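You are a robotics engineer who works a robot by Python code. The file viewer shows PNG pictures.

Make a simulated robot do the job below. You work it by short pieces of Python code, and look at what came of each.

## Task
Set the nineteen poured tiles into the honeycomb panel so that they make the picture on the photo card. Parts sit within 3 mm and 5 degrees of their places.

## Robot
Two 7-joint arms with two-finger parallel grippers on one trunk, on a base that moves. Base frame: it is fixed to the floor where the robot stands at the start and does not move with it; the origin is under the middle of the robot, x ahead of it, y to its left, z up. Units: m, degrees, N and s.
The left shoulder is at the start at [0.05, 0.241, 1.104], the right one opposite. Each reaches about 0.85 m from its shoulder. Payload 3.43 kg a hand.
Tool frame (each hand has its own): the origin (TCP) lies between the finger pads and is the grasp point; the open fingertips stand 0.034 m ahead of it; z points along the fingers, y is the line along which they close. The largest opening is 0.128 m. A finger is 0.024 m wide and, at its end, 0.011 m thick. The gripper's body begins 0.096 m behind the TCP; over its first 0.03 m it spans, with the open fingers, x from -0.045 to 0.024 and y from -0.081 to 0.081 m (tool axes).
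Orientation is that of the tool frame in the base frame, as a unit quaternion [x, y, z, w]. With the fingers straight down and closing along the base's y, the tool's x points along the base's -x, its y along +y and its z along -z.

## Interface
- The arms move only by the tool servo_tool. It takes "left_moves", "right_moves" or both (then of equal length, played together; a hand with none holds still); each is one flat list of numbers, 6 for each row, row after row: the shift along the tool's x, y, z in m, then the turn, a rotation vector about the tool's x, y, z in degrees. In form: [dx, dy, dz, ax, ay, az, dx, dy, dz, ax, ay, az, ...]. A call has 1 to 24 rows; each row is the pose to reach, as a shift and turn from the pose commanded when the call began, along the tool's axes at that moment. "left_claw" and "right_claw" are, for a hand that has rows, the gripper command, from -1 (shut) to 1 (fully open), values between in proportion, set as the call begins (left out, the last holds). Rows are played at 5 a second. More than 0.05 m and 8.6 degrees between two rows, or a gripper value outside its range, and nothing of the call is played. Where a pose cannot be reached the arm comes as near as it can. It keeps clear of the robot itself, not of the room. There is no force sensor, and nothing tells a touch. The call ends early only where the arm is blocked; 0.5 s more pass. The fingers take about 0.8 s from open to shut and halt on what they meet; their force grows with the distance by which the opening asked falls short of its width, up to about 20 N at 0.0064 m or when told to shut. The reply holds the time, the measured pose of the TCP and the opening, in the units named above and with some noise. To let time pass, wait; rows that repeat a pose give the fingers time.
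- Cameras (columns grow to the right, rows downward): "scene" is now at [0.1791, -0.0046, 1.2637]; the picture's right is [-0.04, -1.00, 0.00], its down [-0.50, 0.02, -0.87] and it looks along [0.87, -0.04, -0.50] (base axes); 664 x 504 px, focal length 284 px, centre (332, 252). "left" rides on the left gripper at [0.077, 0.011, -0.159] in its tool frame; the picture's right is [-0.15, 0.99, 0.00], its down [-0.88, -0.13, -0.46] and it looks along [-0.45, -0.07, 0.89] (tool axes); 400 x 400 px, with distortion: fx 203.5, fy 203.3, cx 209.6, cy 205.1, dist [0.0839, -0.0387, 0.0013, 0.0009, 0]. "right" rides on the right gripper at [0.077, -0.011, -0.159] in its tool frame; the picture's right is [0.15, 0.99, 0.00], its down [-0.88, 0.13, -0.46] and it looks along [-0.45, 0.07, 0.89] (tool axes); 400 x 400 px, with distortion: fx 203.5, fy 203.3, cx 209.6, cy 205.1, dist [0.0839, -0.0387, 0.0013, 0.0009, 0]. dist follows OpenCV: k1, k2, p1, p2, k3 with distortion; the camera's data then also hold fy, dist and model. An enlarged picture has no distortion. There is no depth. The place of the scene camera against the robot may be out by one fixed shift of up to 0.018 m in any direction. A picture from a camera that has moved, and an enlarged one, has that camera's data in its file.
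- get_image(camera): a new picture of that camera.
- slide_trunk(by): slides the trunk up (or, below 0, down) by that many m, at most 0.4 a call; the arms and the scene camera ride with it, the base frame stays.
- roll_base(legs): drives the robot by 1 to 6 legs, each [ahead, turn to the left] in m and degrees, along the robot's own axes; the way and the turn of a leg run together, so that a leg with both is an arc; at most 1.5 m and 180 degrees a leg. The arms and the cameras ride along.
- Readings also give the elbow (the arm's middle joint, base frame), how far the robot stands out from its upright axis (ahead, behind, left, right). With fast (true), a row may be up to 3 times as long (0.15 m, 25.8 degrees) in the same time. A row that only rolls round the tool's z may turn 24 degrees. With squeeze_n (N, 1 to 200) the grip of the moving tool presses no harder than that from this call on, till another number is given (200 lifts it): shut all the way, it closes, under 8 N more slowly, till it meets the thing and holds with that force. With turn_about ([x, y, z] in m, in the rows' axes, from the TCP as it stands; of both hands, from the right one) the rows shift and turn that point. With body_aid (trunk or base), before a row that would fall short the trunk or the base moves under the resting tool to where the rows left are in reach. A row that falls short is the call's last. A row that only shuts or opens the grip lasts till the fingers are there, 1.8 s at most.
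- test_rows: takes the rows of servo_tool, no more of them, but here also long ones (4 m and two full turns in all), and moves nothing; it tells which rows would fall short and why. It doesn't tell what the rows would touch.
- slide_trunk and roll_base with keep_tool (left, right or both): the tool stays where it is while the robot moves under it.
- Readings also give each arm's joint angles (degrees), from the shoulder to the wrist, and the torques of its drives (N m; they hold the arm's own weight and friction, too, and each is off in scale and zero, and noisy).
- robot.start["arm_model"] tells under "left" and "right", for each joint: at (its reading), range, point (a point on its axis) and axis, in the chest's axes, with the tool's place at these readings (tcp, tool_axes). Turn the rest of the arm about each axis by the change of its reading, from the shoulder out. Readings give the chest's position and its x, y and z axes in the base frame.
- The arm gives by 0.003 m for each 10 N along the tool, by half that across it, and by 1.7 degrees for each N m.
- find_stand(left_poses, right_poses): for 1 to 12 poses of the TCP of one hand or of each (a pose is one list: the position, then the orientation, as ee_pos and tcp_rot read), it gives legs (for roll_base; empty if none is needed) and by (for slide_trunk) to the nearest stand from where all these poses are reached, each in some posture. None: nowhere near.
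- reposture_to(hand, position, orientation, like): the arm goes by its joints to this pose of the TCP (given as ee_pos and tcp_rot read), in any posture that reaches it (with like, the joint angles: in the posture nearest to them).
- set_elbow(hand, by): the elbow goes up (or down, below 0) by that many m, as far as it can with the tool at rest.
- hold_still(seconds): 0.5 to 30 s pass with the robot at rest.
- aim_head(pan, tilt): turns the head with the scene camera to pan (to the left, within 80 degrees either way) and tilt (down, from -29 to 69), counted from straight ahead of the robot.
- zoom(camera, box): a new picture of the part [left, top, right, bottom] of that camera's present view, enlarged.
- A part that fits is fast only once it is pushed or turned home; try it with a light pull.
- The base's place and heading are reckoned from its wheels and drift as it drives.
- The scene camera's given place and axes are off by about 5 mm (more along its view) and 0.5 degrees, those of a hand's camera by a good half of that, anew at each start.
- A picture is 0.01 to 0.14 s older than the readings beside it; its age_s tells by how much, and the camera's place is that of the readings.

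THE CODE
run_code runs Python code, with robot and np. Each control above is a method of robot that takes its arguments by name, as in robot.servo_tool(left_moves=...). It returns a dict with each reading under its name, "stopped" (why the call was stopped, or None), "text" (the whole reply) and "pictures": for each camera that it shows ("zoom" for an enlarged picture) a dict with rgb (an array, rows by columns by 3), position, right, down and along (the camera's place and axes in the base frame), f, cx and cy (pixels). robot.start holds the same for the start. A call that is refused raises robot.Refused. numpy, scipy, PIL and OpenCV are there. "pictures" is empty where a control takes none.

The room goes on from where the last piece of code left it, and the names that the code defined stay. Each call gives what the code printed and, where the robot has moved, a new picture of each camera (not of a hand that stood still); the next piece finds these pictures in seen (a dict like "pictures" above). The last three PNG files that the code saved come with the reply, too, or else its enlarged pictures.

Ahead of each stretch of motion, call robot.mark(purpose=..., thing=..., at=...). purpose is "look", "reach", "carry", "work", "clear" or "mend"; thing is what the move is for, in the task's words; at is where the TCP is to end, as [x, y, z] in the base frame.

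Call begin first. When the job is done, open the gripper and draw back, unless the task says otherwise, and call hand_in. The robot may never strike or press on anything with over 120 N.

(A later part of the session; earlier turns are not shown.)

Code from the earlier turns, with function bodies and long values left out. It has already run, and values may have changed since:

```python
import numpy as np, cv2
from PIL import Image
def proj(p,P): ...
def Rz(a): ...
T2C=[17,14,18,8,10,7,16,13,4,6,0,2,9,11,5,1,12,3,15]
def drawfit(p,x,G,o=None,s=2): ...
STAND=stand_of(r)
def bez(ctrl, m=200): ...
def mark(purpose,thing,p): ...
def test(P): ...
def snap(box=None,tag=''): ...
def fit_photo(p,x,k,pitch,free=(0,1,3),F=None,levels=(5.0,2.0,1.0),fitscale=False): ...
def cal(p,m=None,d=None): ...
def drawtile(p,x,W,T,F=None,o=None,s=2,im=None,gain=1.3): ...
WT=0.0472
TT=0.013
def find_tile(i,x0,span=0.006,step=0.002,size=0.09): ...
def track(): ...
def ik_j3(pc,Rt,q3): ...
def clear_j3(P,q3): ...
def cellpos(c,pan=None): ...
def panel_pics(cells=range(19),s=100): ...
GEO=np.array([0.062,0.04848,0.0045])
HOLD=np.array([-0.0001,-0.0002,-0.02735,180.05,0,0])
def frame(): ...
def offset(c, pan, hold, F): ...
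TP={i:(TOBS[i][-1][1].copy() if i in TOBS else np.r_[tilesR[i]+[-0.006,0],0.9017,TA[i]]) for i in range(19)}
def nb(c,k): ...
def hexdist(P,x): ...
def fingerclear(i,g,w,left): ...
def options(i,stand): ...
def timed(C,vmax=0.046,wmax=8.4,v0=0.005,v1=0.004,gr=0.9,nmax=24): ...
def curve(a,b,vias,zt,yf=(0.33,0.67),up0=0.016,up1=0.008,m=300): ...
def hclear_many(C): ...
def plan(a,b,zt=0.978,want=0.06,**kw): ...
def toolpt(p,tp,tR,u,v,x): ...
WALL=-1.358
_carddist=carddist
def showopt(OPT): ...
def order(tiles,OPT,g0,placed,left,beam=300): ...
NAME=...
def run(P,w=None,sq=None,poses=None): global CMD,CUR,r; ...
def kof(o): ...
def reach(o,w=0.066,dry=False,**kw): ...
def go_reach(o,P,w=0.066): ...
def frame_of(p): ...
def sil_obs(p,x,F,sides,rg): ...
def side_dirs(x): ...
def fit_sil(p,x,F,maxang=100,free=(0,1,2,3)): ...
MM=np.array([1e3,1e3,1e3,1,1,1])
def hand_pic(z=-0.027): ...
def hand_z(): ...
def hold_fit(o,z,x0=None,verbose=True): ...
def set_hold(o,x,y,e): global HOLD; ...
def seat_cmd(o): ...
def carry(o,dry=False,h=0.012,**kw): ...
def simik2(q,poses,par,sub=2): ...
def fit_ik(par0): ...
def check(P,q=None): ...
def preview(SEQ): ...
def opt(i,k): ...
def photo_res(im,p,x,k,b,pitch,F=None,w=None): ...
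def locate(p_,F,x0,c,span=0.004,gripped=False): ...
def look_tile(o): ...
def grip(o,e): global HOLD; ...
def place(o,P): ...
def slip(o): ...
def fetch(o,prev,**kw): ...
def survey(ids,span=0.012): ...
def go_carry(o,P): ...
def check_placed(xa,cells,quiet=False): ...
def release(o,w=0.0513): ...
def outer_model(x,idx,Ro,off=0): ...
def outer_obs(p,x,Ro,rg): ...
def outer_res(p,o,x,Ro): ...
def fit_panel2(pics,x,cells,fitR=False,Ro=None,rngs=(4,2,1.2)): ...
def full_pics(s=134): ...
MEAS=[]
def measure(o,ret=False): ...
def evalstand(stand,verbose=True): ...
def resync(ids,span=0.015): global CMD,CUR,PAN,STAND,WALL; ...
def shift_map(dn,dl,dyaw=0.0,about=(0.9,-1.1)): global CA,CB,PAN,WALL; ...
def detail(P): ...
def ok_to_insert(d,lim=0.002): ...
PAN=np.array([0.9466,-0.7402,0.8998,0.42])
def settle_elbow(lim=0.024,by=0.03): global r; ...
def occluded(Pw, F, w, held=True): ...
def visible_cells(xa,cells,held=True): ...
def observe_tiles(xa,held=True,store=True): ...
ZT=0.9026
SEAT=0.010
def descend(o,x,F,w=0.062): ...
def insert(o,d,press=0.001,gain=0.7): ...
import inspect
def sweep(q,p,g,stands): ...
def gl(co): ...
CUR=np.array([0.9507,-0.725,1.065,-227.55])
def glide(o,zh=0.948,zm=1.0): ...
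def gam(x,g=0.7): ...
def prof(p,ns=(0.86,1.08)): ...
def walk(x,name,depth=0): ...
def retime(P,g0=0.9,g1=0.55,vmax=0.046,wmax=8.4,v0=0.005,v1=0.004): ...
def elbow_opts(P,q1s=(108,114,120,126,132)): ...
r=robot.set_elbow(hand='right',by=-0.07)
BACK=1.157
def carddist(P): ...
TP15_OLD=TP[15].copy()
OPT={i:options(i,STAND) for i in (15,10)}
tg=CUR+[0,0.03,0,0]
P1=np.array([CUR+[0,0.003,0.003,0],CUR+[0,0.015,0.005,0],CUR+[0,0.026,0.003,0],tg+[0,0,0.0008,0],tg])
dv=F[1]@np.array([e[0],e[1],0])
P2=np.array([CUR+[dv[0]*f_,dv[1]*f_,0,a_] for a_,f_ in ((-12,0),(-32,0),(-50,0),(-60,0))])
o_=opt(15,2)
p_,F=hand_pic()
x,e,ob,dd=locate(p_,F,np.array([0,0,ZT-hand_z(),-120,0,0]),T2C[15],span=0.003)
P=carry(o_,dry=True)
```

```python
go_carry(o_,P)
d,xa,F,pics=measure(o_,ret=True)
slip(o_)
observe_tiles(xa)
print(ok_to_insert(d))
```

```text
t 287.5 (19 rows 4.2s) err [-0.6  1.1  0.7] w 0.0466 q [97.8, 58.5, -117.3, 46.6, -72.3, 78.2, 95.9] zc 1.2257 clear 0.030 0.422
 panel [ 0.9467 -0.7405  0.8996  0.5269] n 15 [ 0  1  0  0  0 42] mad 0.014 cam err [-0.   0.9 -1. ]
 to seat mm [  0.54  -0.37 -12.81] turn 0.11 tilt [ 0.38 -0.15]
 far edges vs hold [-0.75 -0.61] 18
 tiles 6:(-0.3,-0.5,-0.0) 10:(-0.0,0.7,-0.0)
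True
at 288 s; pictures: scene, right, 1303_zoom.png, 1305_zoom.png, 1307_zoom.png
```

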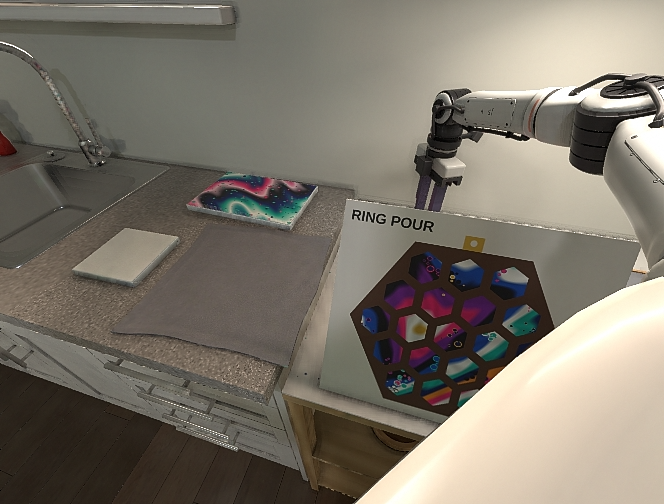

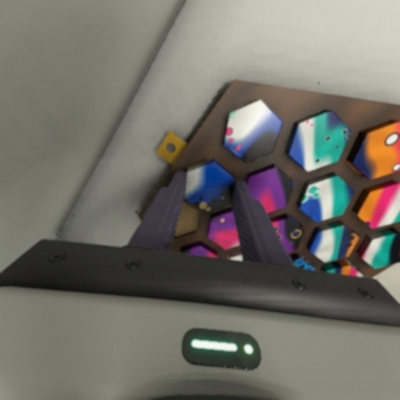

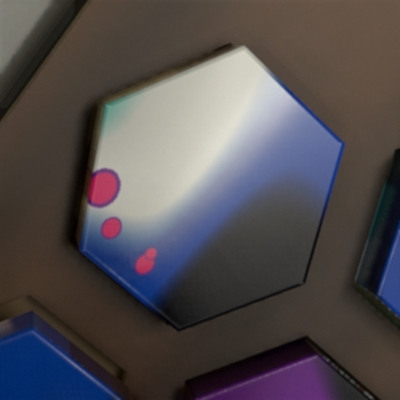

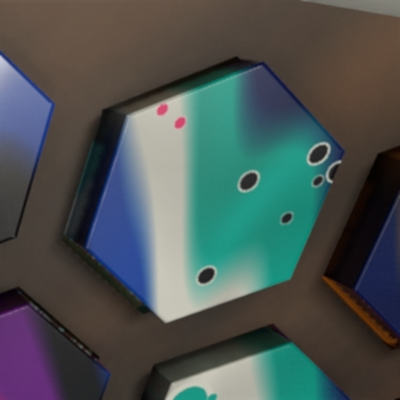

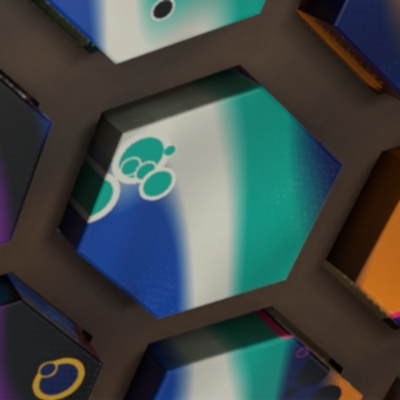

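```python
p_,F=hand_pic();x,e2,ob,dd=locate(p_,F,HOLD.copy(),T2C[15],span=0,gripped=True)
print(o_['photo']*MM)
imA=drawtile(p_,HOLD,WT,TT,F,gain=2.0,s=2)
pg=dict(p_);pg['rgb']=gam(p_['rgb'],0.6);imB=drawfit(pg,xa,GEO)
Image.fromarray(np.hstack([imA,imB])).save('seat.png')
p2=cal(snap([130,70,330,270]));p2['rgb']=gam(p2['rgb'],0.7);Image.fromarray(drawfit(p2,xa,GEO,s=3)).save('fit.png')
res=check_placed(xa,[2,6,10,11,5],quiet=False)
```

```text
photo [  -0.74   -0.16  -26.87 -119.94] q 0.999 edges [  -0.91   -0.18  -26.87 -119.83] n 61 mad 0.04 
[  -0.5834   -0.1665  -26.8744 -119.9427    0.        0.    ]
 cell 2 photo [-0.16 -0.62  0.    0.09] q 0.999 edges [ 0.34  0.01  0.   -0.07] 39 mad 0.01
 cell 6 photo [-0.3  -0.54  0.   -0.01] q 0.999 edges [-0.26 -0.49  0.   -0.02] 64 mad 0.05
 cell 10 photo [-0.01  0.7   0.   -0.02] q 0.999 edges [-0.    0.62  0.   -0.01] 78 mad 0.04
 cell 11 photo [-0.31 -0.19  0.    0.14] q 0.998 edges [-0.38 -0.43  0.    0.03] 52 mad 0.03
 cell 5 photo [ 1.01 -0.37  0.    1.02] q 0.971 edges [-0.21  0.69  0.    0.49] 42 mad 0.06
at 288 s; pictures: seat.png, fit.png
```

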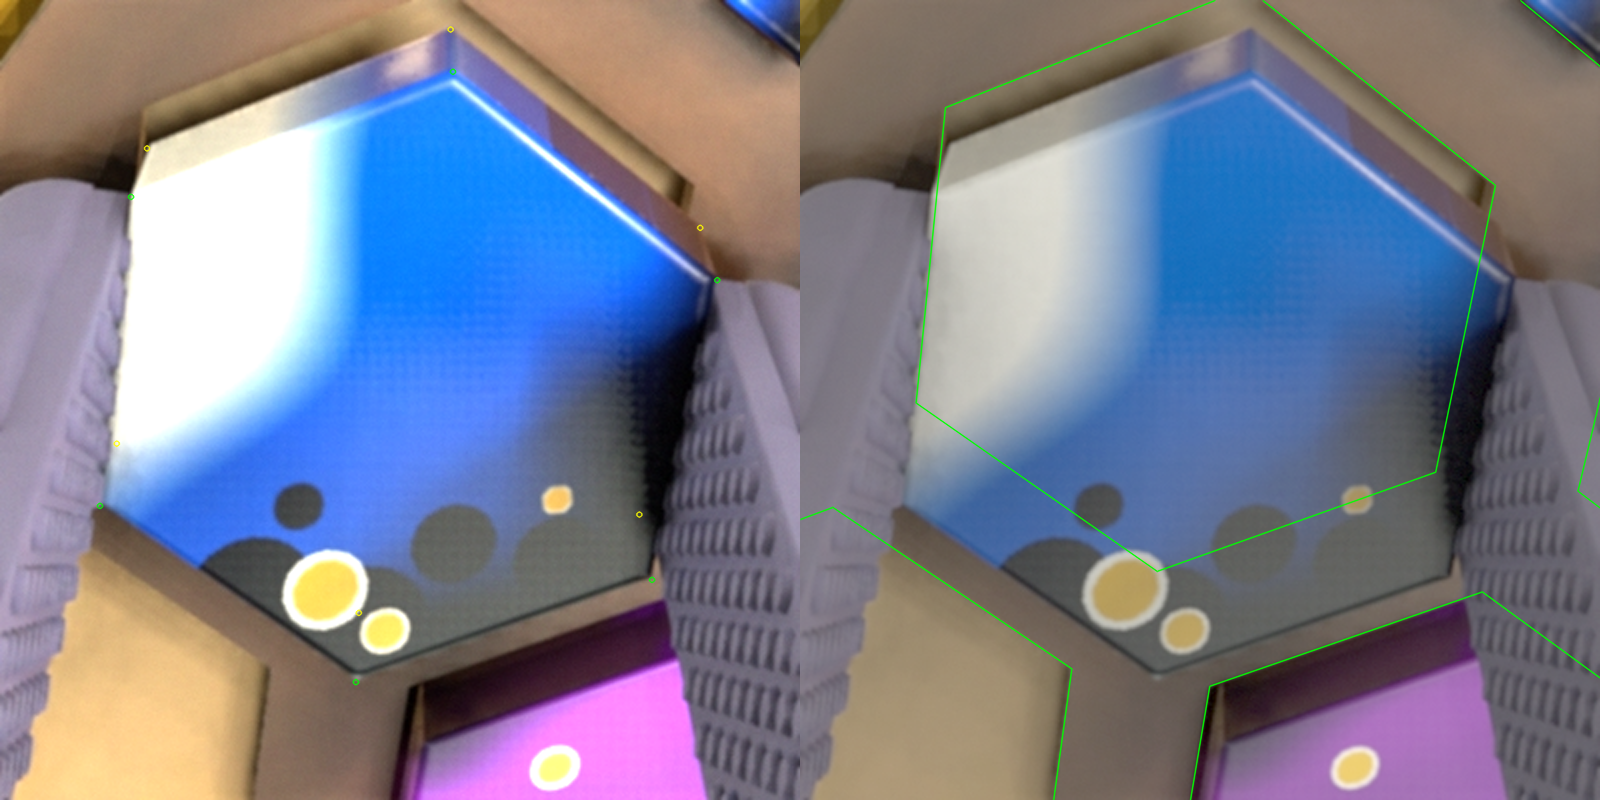

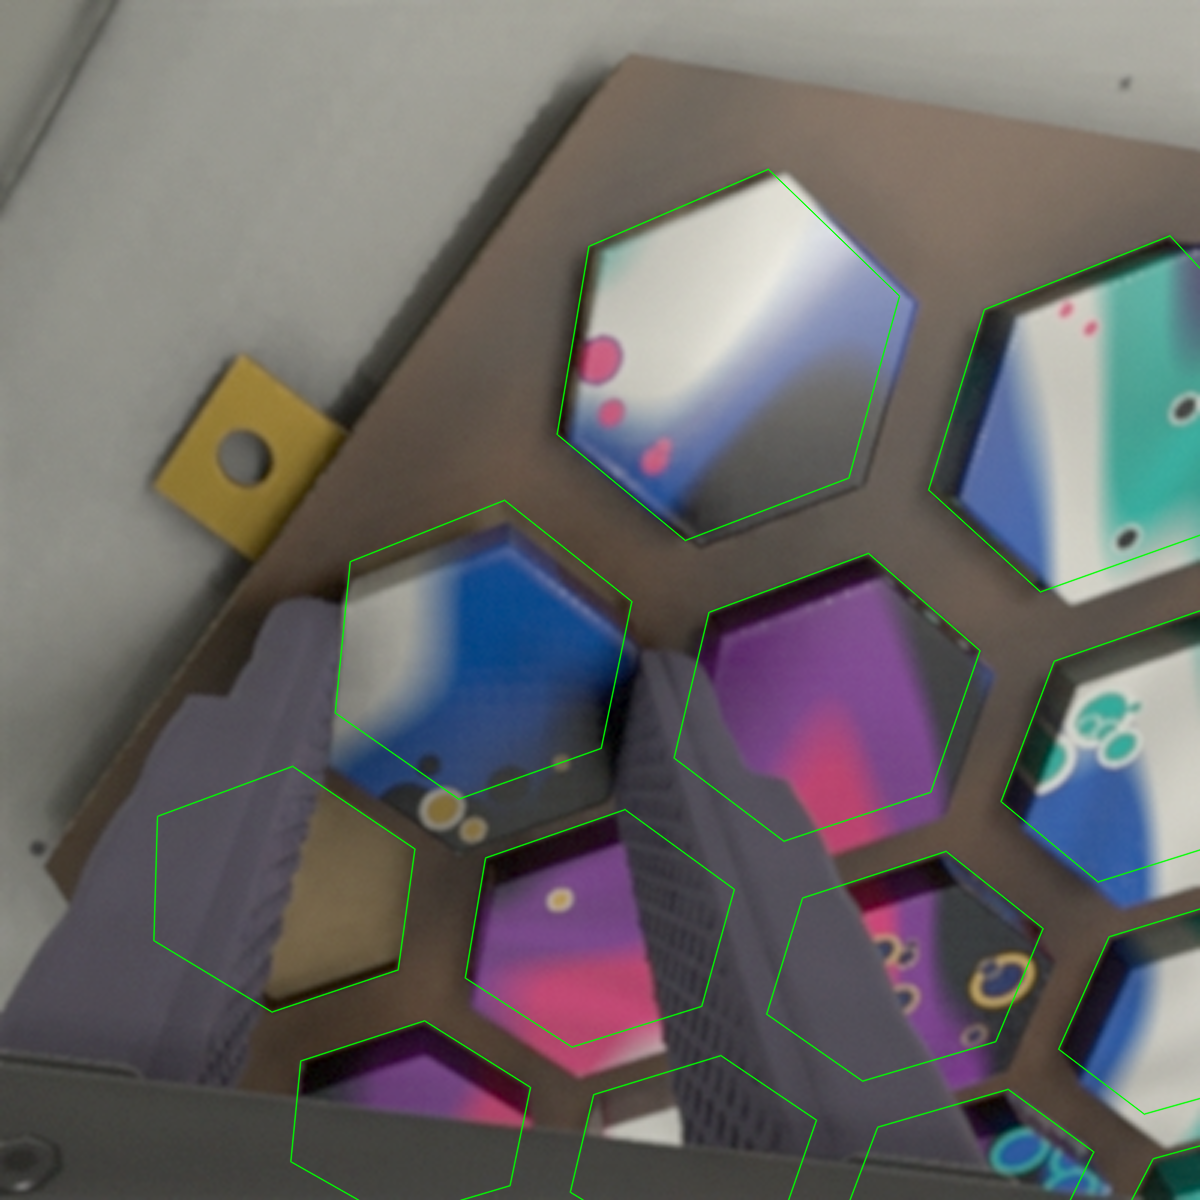

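```python
HOLD[0]=-0.0008
d=offset(1,xa,HOLD,F)
d=insert(o_,d,press=0.0008,gain=0.7);print('h',(frame_of(MEAS[-1][1][0])[0][2]-MEAS[-1][0][2])*1e3+HOLD[2]*1e3)
```

```text
to seat mm [  0.44  -0.2  -12.81] turn 0.11 tilt [ 0.38 -0.15]
t 288.9 (5 rows 1.4s) err [-0.7  1.6  2.4] w 0.0466 q [96.0, 58.1, -117.0, 45.8, -71.9, 76.8, 95.5] zc 1.2258 clear 0.026 0.425
 panel [ 0.9463 -0.7417  0.8991  0.6453] n 15 [ 0  1  0  0  0 39] mad 0.013 cam err [-0.5 -0.   0.9]
 to seat mm [-0.08  0.01 -1.51] turn 0.14 tilt [ 0.03 -0.1 ]
 far edges vs hold [-0.55 -0.6 ] 22
h 10.010542577597594
at 289 s; pictures: scene, right, seat.png
```

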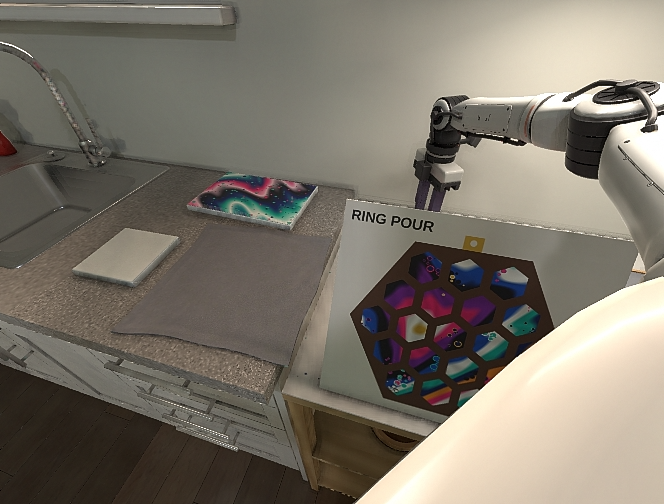

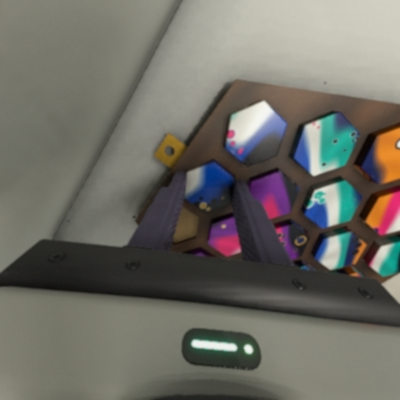

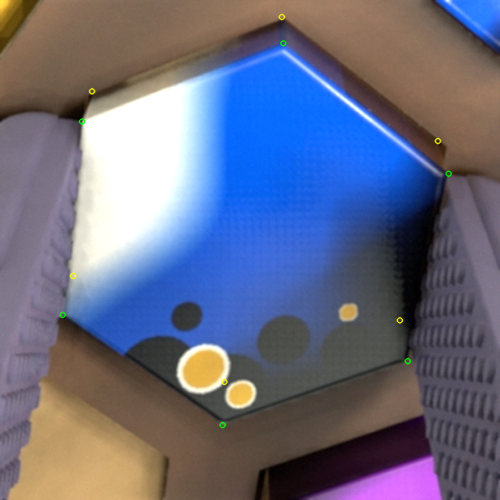

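```python
release(o_)
prev=o_;o_=opt(10,2);print(o_)
P=reach(o_,dry=True);detail(P)
```

```text
t 289.8 (1 rows 0.9s) err [-1.2  0.2  0.8] w 0.0515 q [95.9, 58.2, -117.0, 46.1, -72.0, 76.5, 95.2] zc 1.2257 clear 0.026 0.424
 far edges vs hold [ 0.5  -0.48] 22
{'i': 10, 'k': 2, 'ja': np.float64(7.379726752637225), 'jb': np.float64(87.35589382916714), 'ca': np.float64(0.09582865914899785), 'cb': np.float64(0.02732350343485468), 'ga': np.float64(-186.85731218889498), 'gb': np.float64(-239.39999999999998)}
rows 18 hand min 0.026 arm-card min 0.027 end 0.179 elbow-wall 0.123 jm [53.  3. 29. 43. 58. 11. 75.] q end [ 111.  144.  -94.   93. -106.   99.    6.] every row is in reach
[[   1.054   -0.74     0.94  -239.388    0.026    0.027   96.516   58.621 -117.151]
 [   1.054   -0.74     0.949 -239.388    0.026    0.03    97.825   58.879 -117.209]
 [   1.049   -0.747    0.964 -238.631    0.029    0.035  100.851   61.351 -117.47 ]
 [   1.031   -0.774    0.974 -235.704    0.044    0.039  105.766   69.2   -118.006]
 [   1.006   -0.812    0.978 -231.733    0.064    0.04   110.334   78.823 -117.947]
 [   0.982   -0.849    0.978 -227.747    0.085    0.048  113.635   88.111 -116.916]
 [   0.957   -0.887    0.978 -223.752    0.106    0.064  115.865   97.182 -114.794]
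 [   0.933   -0.925    0.978 -219.718    0.126    0.067  116.951  105.811 -111.714]
 [   0.915   -0.966    0.978 -214.773    0.141    0.075  117.007  113.387 -108.059]
 [   0.896   -1.006    0.978 -209.838    0.133    0.087  116.293  120.338 -104.106]
 [   0.877   -1.047    0.978 -204.904    0.135    0.105  115.027  126.593 -100.196]
 [   0.858   -1.087    0.978 -199.972    0.146    0.127  113.406  132.154  -96.6  ]
 [   0.838   -1.128    0.976 -195.043    0.154    0.152  111.634  137.036  -93.666]
 [   0.821   -1.164    0.972 -190.56     0.125    0.174  110.11   140.88   -91.871]
 [   0.811   -1.185    0.966 -188.028    0.105    0.177  109.545  142.798  -91.584]
 [   0.807   -1.194    0.959 -186.921    0.096    0.179  109.731  143.72   -92.247]
 [   0.806   -1.195    0.952 -186.857    0.096    0.179  110.331  143.972  -93.251]
 [   0.806   -1.195    0.948 -186.857    0.096    0.179  110.726  144.093  -93.802]]
at 290 s; pictures: scene, right, 1337_zoom.png
```

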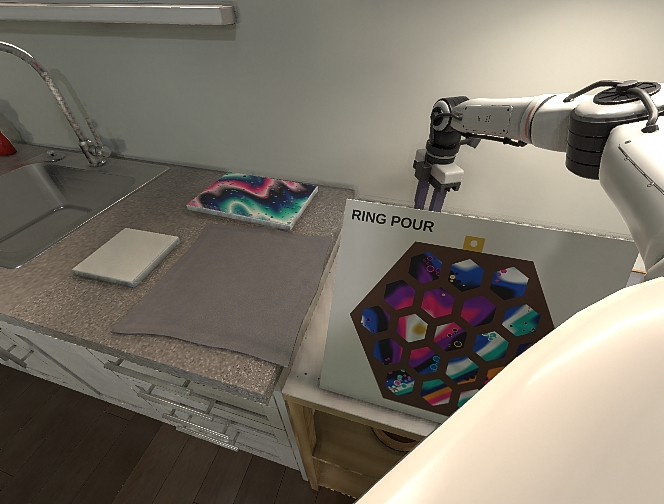

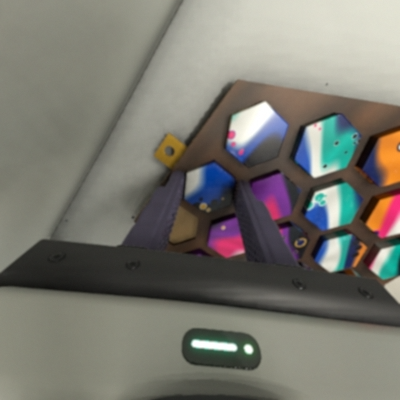

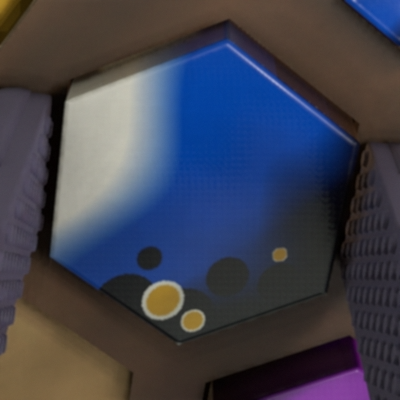

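```python
go_reach(o_,P,w=None)
e,F,p_,ob=look_tile(o_)
Image.fromarray(drawtile(p_,e,WT,TT,F,ob,s=1.25)).save('look.png')
```

```text
t 293.8 (18 rows 4.0s) err [ 0.3 -0.1 -1.5] w 0.0515 q [101.0, 143.2, -95.4, 93.2, -98.6, 91.8, 8.1] zc 1.2236 clear 0.182 0.138
  photo [  -0.07    0.45  -44.54 -120.38] q 0.997 edges [  -0.2     0.53  -44.54 -120.29] n 96 mad 0.06
at 294 s; pictures: scene, right, look.png
```

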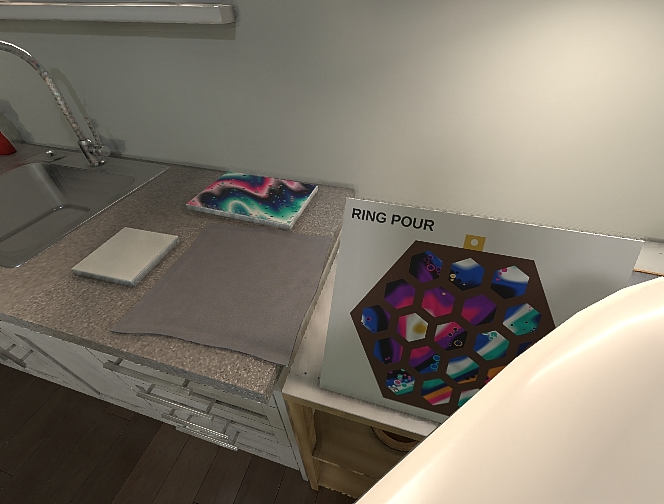

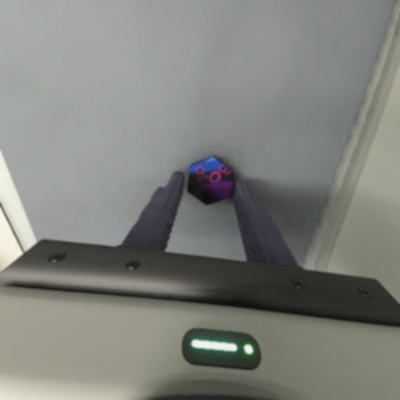

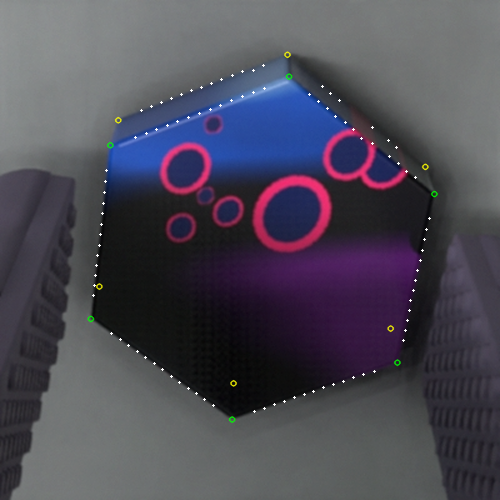

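```python
e=descend(o_,e,F);grip(o_,e)
P=carry(o_,dry=True)
detail(P)
```

```text
t 295.1 (5 rows 1.3s) err [ 0.1 -0.8 -0.6] w 0.0625 q [102.0, 143.2, -98.4, 92.4, -99.5, 89.3, 7.8] zc 1.2236 clear 0.182 0.139
  photo [  -0.02   -0.55  -26.21 -120.35] q 0.997 edges [  -0.22   -0.49  -26.21 -120.16] n 86 mad 0.05 
t 296.5 (1 rows 1.4s) err [-0.  -0.7 -0.7] w 0.0463 q [102.0, 143.3, -98.4, 92.4, -99.5, 89.3, 8.2] zc 1.2236 clear 0.182 0.139
  photo [   0.06   -0.16  -26.21 -120.2 ] q 0.996 edges [  -0.09   -0.15  -26.21 -119.92] n 74 mad 0.08 
 HOLD [  -0.09   -0.16  -26.21 -119.9 ]
rows 19 hand min 0.026 arm-card min 0.018 end 0.018 elbow-wall 0.116 jm [65.  4. 40. 34. 64. 18. 71.] q end [  91.   49. -107.   36.  -76.   81.   97.] every row is in reach
[[   0.807   -1.195    0.935 -187.148    0.095    0.182  101.899  143.498  -97.885]
 [   0.807   -1.195    0.944 -187.15     0.095    0.182  101.307  143.449  -96.293]
 [   0.81    -1.186    0.96  -188.065    0.104    0.182  100.513  142.724  -94.006]
 [   0.823   -1.155    0.973 -191.314    0.135    0.175  100.617  140.113  -92.772]
 [   0.839   -1.113    0.979 -195.63     0.144    0.147  101.605  135.849  -93.159]
 [   0.856   -1.07     0.982 -199.984    0.132    0.122  102.861  130.666  -94.621]
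 [   0.873   -1.028    0.982 -204.345    0.122    0.1    104.063  124.724  -96.773]
 [   0.89    -0.985    0.982 -208.71     0.12     0.084  104.983  118.11   -99.166]
 [   0.906   -0.942    0.982 -213.081    0.127    0.072  105.47   110.931 -101.507]
 [   0.922   -0.9      0.982 -217.469    0.134    0.065  105.43   103.329 -103.551]
 [   0.94    -0.858    0.982 -221.644    0.121    0.061  104.855   95.26  -105.131]
 [   0.964   -0.819    0.982 -225.52     0.1      0.045  103.749   86.612 -106.233]
 [   0.988   -0.78     0.982 -229.364    0.08     0.034  102.163   77.751 -106.858]
 [   1.013   -0.742    0.981 -233.197    0.059    0.033  100.01    68.445 -107.116]
 [   1.036   -0.706    0.977 -236.769    0.041    0.031   97.078   58.81  -107.07 ]
 [   1.048   -0.685    0.969 -238.79     0.03     0.027   94.4     52.13  -106.875]
 [   1.053   -0.678    0.959 -239.494    0.026    0.022   92.427   49.119 -106.777]
 [   1.053   -0.678    0.952 -239.5      0.026    0.02    91.568   48.854 -106.87 ]
 [   1.053   -0.678    0.948 -239.5      0.026    0.018   91.137   48.729 -106.99 ]]
at 297 s; pictures: scene, right, hold.png
```

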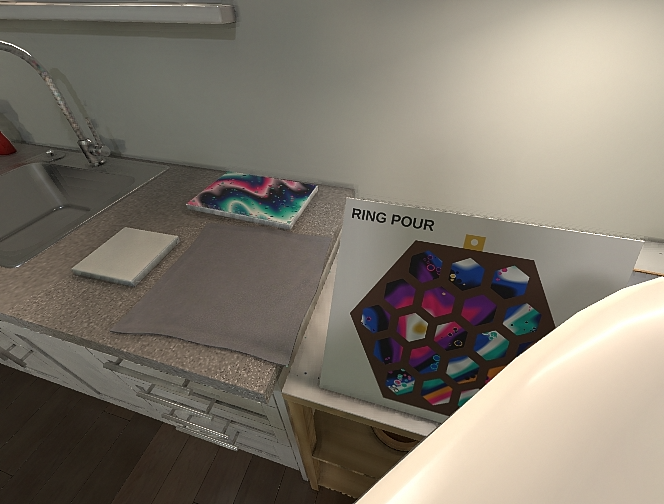

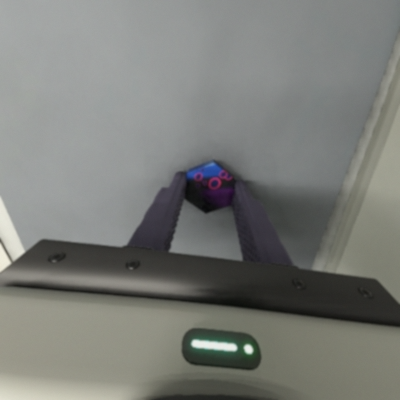

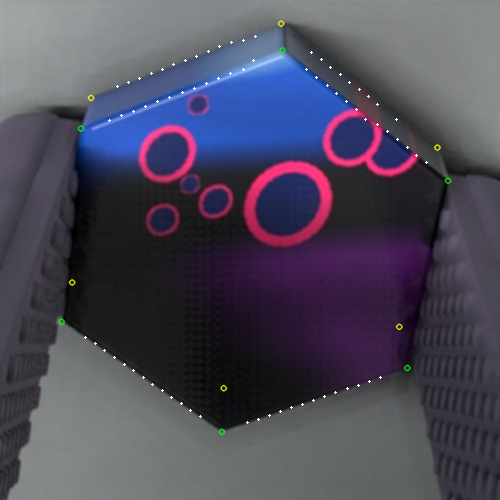

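```python
P=carry(o_,dry=True,h=0.030,up1=0.006);print(P[-4:].round(4))
go_carry(o_,P)
settle_elbow(lim=0.036,by=0.03)
d,xa,F,pics=measure(o_,ret=True)
slip(o_)
observe_tiles(xa)
print(ok_to_insert(d))
p2=cal(snap([130,70,330,270]));p2['rgb']=gam(p2['rgb'],0.7);Image.fromarray(drawfit(p2,xa,GEO,s=3)).save('fit.png')
```

```text
rows 19 hand min 0.026 arm-card min 0.024 end 0.024 elbow-wall 0.116 jm [65.  4. 40. 35. 64. 18. 71.] q end [  93.   49. -107.   37.  -77.   83.   97.] every row is in reach
[[   1.0442   -0.692     0.9781 -238.1184]
 [   1.0511   -0.6811    0.9752 -239.2043]
 [   1.0529   -0.6782    0.9699 -239.5   ]
 [   1.0529   -0.6782    0.9661 -239.5   ]]
t 300.7 (19 rows 4.2s) err [ 0.7  0.8 -1. ] w 0.0463 q [91.9, 48.9, -103.1, 36.0, -79.4, 84.1, 96.8] zc 1.2259 clear 0.021 0.476
 elbow raised [100.5, 46.2, -129.4, 36.0, -59.2, 78.1, 94.4] (np.float64(0.04040823680514045), np.float64(0.4857068465351699)) None
 panel [ 0.9467 -0.7413  0.9004  0.5576] n 5 [ 0 29  0  8  0 28] mad 0.023 cam err [ 1.  -0.5  0.1]
 to seat mm [ -0.68   0.25 -31.15] turn -0.10 tilt [ 0.01 -0.39]
 far edges vs hold [0.39 0.9 ] 25
 tiles 5:(-0.8,-0.3,0.2) 9:(0.0,0.6,0.1) 13:(-0.5,0.2,0.2)
True
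at 302 s; pictures: scene, right, fit.png
```

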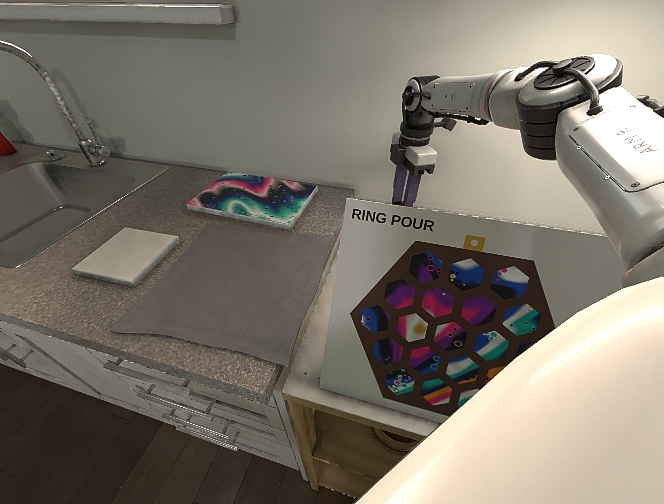

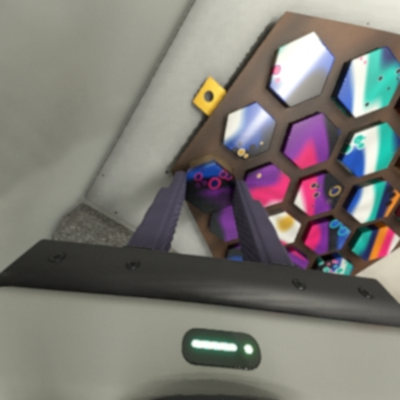

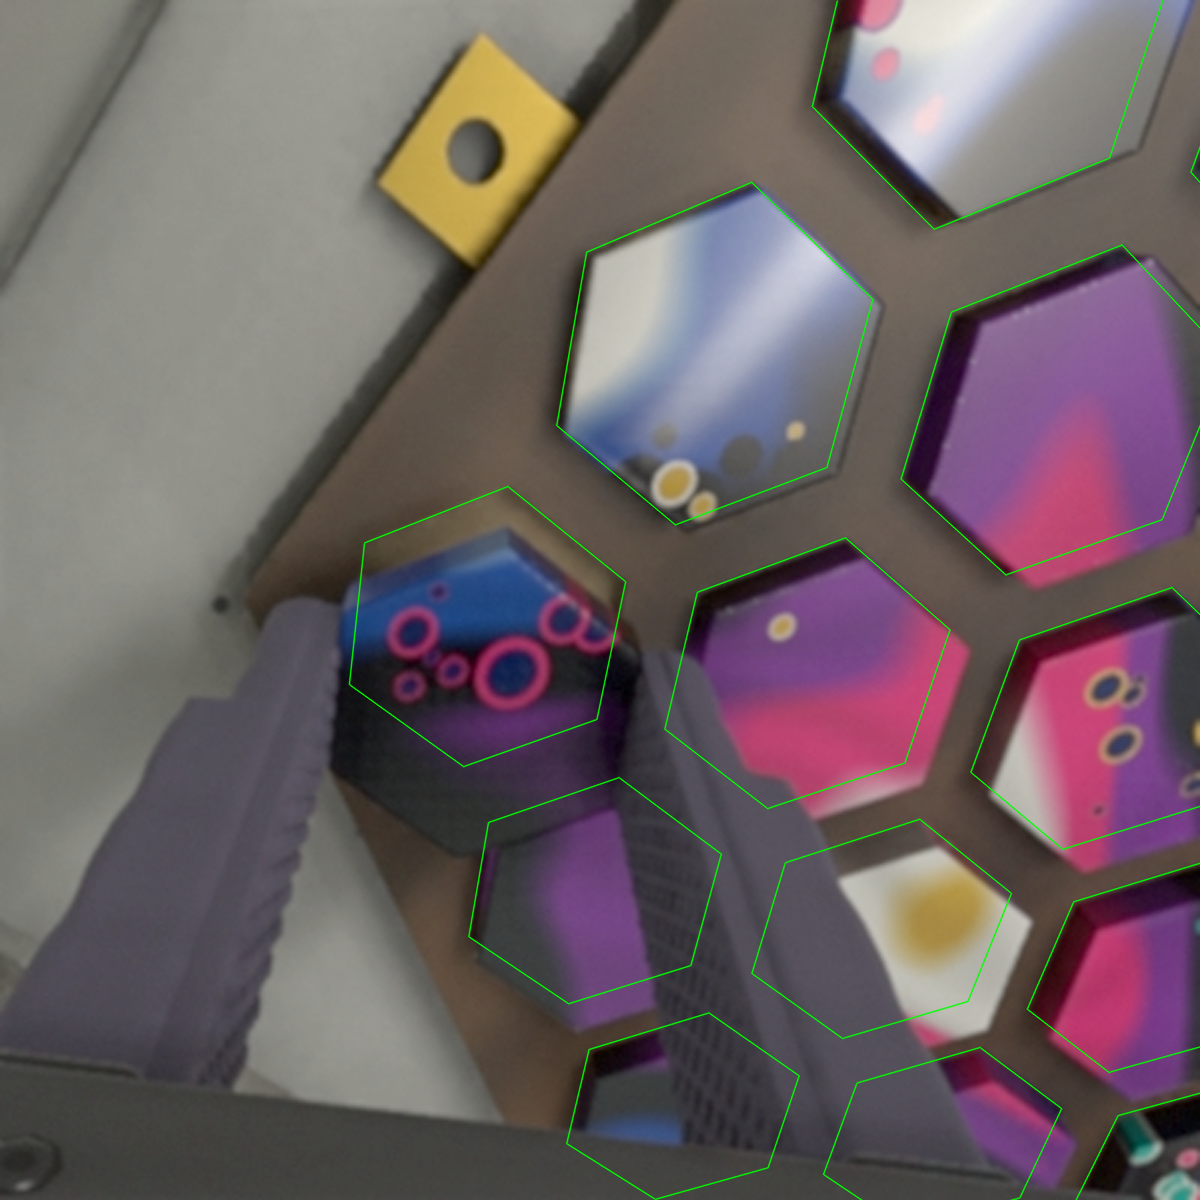

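```python
p_,F=hand_pic();x,e2,ob,dd=locate(p_,F,HOLD.copy(),T2C[10],span=0,gripped=True)
a_=CUR+[d[0],d[1],0,d[3]];h_=-d[2]
P=np.array([a_+[0,0,x_-h_,0] for x_ in (0.026,0.0195,0.014,0.0105,0.009)]);check(P)
mark('carry',NAME[10],seat_cmd(o_));run(P)
d,xa,F,pics=measure(o_,ret=True);observe_tiles(xa);print(ok_to_insert(d))
p_,F=hand_pic();pg=dict(p_);pg['rgb']=gam(p_['rgb'],0.6)
Image.fromarray(np.hstack([drawtile(p_,HOLD,WT,TT,F,gain=2.0,s=2),drawfit(pg,xa,GEO)])).save('seat.png')
```

```text
photo [   0.01   -0.16  -26.21 -120.15] q 0.994 edges [  -0.22   -0.18  -26.21 -120.19] n 72 mad 0.05 
rows 5 hand min 0.027 arm-card min 0.032 end 0.032 elbow-wall 0.462 jm [ 70.  69.  18.  34. 104.  38.  77.] q end [  98.   46. -129.   36.  -59.   76.   95.] every row is in reach
t 303.3 (5 rows 1.5s) err [ 0.3 -0.4  0.6] w 0.0463 q [97.6, 46.7, -126.4, 36.2, -61.1, 76.7, 94.9] zc 1.2211 clear 0.033 0.484
 panel [ 0.9468 -0.7417  0.8999  0.5319] n 0 [ 0 23  0  0  0 23] mad 0.015 cam err [ 1.  -1.5 -0.4]
 to seat mm [ 0.26  0.54 -8.96] turn -0.12 tilt [ 0.09 -0.37]
 tiles 5:(-0.8,-0.2,0.2) 9:(0.2,0.6,0.0)
True
at 303 s; pictures: scene, right, seat.png
```

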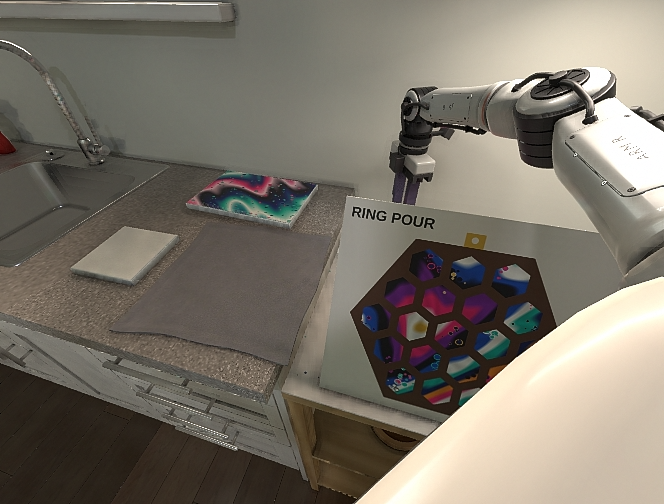

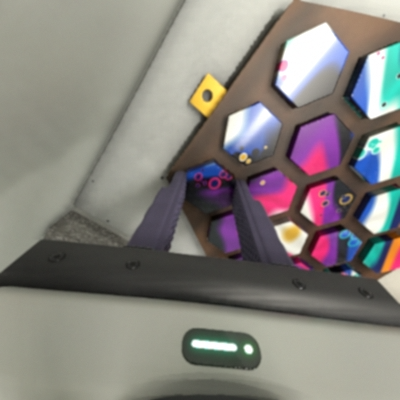

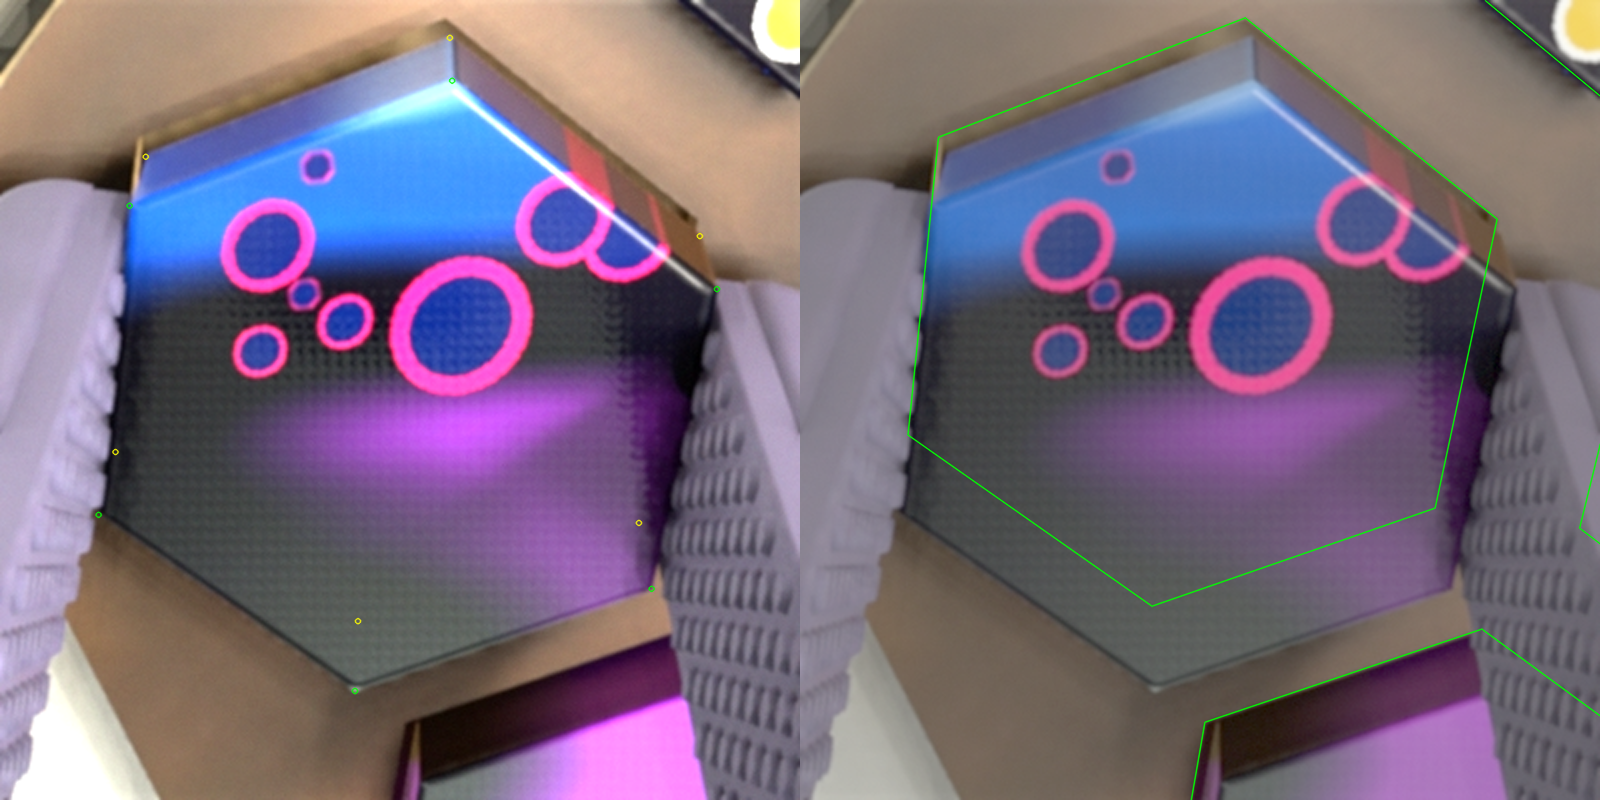

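```python
d=insert(o_,d,press=0.0008,gain=0.8);print('h',(frame_of(MEAS[-1][1][0])[0][2]-MEAS[-1][0][2])*1e3+HOLD[2]*1e3)
```

```text
t 304.3 (4 rows 1.0s) err [1.  0.4 1.2] w 0.0463 q [96.2, 46.1, -126.0, 35.3, -60.8, 76.0, 94.5] zc 1.2212 clear 0.029 0.488
 panel [ 0.9453 -0.7401  0.8999  0.5391] n 0 [ 0 21  0  0  0 13] mad 0.009 cam err [-0.6  1.1  0.5]
 to seat mm [ 0.02 -0.88 -0.08] turn -0.18 tilt [ 0.1  -0.47]
 far edges vs hold [-0.27  0.96] 26
h 8.57645323928713
at 304 s; pictures: scene, right, seat.png
```

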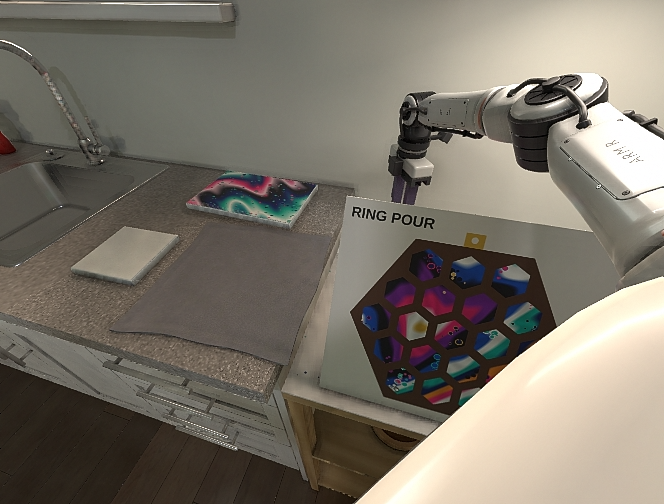

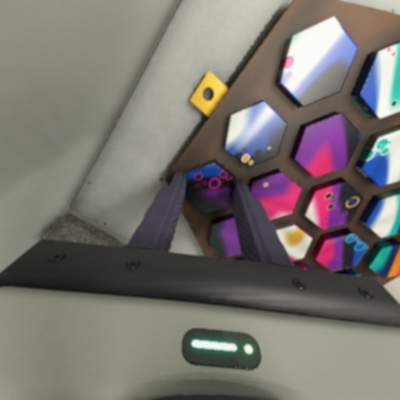

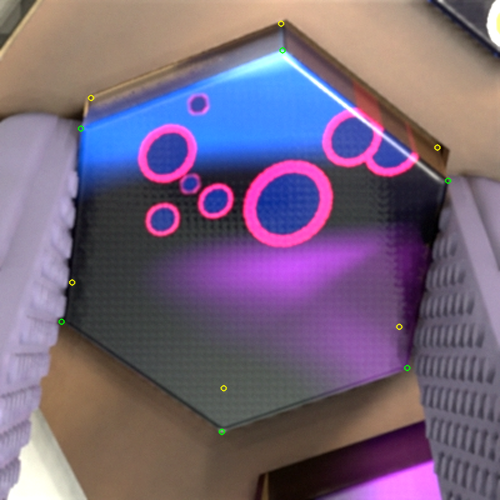

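```python
release(o_)
b_=np.array([0.935,-0.72,1.115,-239.4])
P1=np.array([CUR+[0,0,z_,0] for z_ in (0.0045,0.013,0.024)])
a_=P1[-1];Cc=bez([a_,a_+[-0.01,-0.003,0.06,0],b_+[0.05,0.018,-0.02,0],b_],300);P2=timed(Cc,v0=0.014,v1=0.012)
check(np.vstack([P1,P2]));print(P2.round(3))
assert 'every row' in test(np.vstack([P1,P2]))
mark('clear',NAME[10],b_);run(P1);run(P2,w=0.128)
```

```text
t 305.7 (1 rows 1.4s) err [0.1 0.3 0.2] w 0.054 q [96.3, 46.3, -126.1, 35.5, -60.8, 75.9, 95.1] zc 1.2211 clear 0.029 0.487
 far edges vs hold [0.29 0.09] 26
rows 11 hand min 0.027 arm-card min 0.029 end 0.083 elbow-wall 0.324 jm [35. 69. 18. 34. 89. 18. 51.] q end [ 135.   68. -127.   83.  -75.   97.  121.] every row is in reach
[[   1.05    -0.678    0.97  -239.724]
 [   1.045   -0.68     0.991 -239.712]
 [   1.032   -0.684    1.026 -239.66 ]
 [   1.011   -0.692    1.06  -239.549]
 [   0.983   -0.703    1.088 -239.448]
 [   0.959   -0.711    1.104 -239.41 ]
 [   0.944   -0.717    1.111 -239.401]
 [   0.935   -0.72     1.115 -239.4  ]]
t 306.6 (3 rows 0.9s) err [-0.9  0.4  0.2] w 0.0513 q [99.3, 46.7, -126.2, 36.3, -61.7, 78.4, 95.6] zc 1.2211 clear 0.037 0.484
t 308.6 (8 rows 2.0s) err [0.8 0.5 0.2] w 0.128 q [130.9, 69.1, -121.1, 83.2, -77.2, 99.0, 121.7] zc 1.2241 clear 0.076 0.347
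at 309 s; pictures: scene, right, 1421_zoom.png
```

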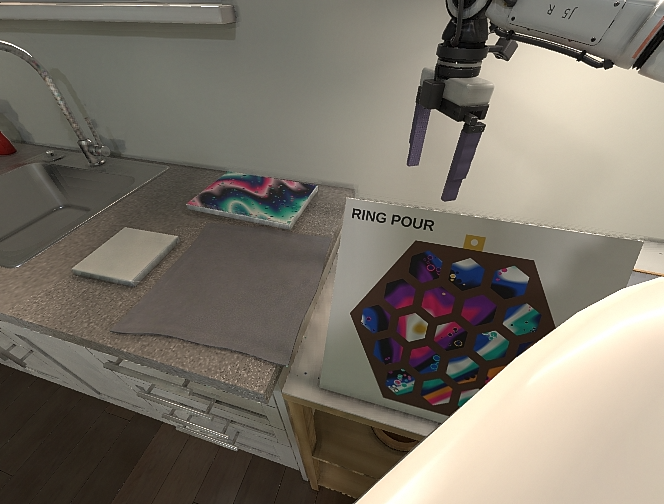

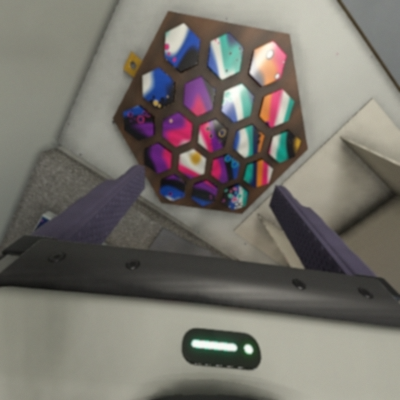

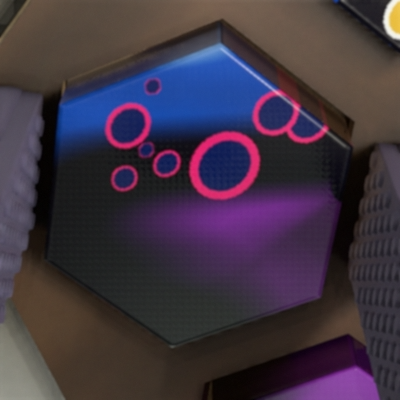

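```python
pics=full_pics();xa,_,n1,n2,m=fit_panel2(pics,PAN,[]);print(xa.round(4),n2,m)
res=check_placed(xa,list(range(19)),quiet=False)
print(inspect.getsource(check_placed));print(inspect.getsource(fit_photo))
# top view of the tile tops
ZS=[cal(snap([x0,y0,x0+80,y0+80])) for x0 in (105,165,228) for y0 in (2,68,136)]
S_=900;sc=0.36/S_;vv,uu=np.mgrid[0:S_,0:S_]
loc=np.c_[-(vv.ravel()-S_/2)*sc,-(uu.ravel()-S_/2)*sc,np.zeros(S_*S_)]
W3=loc@Rz(np.radians(xa[3])).T+xa[:3]+[0,0,SEAT]
acc=np.zeros((S_,S_,3));wt=np.zeros((S_,S_))
for q in ZS:
    uv=proj(q,W3).reshape(S_,S_,2).astype(np.float32);w_=np.clip(np.minimum(uv,400-uv).min(2)-1,0,None)**2
    acc+=cv2.remap(q['rgb'],uv[...,0]-.5,uv[...,1]-.5,cv2.INTER_CUBIC)*w_[...,None];wt+=w_
TOPV=(acc/np.maximum(wt,1e-6)[...,None]).astype(np.uint8);Image.fromarray(gam(TOPV,0.8)).save('top.png')
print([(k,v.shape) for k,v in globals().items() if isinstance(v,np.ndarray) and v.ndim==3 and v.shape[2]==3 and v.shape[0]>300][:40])
```

```text
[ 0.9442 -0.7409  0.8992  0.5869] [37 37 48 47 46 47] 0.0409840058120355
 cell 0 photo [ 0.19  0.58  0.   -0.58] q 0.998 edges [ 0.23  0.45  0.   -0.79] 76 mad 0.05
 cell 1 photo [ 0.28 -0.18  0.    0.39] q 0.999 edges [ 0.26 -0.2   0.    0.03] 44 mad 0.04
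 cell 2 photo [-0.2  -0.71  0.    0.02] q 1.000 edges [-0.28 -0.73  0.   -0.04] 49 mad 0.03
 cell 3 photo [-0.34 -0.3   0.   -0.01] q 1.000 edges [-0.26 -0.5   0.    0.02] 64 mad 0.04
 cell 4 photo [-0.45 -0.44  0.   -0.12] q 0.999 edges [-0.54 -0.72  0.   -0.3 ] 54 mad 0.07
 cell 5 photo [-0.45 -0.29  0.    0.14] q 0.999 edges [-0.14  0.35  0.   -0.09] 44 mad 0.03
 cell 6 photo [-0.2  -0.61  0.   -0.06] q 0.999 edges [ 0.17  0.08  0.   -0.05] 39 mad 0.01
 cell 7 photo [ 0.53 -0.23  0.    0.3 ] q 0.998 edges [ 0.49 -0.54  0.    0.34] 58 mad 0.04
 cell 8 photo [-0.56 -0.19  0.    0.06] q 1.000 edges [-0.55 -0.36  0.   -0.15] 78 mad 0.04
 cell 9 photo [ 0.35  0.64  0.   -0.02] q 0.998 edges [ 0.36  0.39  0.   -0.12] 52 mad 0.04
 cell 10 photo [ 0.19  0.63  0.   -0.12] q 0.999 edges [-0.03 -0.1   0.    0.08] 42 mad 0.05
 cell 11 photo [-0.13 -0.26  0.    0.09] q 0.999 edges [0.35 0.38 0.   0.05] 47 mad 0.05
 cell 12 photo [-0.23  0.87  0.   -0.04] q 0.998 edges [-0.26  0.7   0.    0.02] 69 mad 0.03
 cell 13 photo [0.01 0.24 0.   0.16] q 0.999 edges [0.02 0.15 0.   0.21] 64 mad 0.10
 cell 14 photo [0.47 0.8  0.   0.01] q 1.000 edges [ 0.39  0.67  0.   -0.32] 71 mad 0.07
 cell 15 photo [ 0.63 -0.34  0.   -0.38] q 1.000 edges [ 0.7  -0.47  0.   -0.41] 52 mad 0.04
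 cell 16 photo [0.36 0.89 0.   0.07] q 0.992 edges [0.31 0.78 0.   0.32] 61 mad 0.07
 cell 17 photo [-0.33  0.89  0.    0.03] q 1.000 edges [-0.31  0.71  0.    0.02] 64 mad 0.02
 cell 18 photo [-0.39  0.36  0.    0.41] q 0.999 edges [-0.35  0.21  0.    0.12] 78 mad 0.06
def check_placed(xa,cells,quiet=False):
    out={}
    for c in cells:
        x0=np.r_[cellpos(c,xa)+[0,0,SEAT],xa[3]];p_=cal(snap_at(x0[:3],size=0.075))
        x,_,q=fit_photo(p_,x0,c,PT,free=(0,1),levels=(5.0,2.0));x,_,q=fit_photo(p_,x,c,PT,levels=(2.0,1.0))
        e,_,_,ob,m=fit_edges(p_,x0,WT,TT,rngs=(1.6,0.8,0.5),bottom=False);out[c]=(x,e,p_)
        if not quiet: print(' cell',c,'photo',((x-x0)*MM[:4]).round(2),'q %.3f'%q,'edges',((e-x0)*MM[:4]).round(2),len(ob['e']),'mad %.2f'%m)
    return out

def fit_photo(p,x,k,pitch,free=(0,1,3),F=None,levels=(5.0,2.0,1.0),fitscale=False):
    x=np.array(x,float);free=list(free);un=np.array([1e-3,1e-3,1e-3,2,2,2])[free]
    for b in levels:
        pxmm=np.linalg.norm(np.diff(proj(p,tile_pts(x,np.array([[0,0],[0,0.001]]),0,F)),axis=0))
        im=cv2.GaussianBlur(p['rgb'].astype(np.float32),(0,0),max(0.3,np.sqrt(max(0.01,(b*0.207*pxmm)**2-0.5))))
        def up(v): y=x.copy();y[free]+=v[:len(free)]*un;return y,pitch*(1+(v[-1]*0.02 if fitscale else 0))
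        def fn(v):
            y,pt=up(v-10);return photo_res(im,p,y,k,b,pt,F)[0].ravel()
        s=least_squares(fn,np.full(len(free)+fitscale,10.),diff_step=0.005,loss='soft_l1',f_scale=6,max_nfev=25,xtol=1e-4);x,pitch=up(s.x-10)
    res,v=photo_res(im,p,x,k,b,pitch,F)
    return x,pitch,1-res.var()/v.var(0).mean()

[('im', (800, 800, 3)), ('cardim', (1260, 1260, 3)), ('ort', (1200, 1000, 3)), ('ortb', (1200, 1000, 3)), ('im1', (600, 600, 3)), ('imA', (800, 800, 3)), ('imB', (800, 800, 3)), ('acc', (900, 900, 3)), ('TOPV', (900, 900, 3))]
at 309 s; pictures: top.png
```

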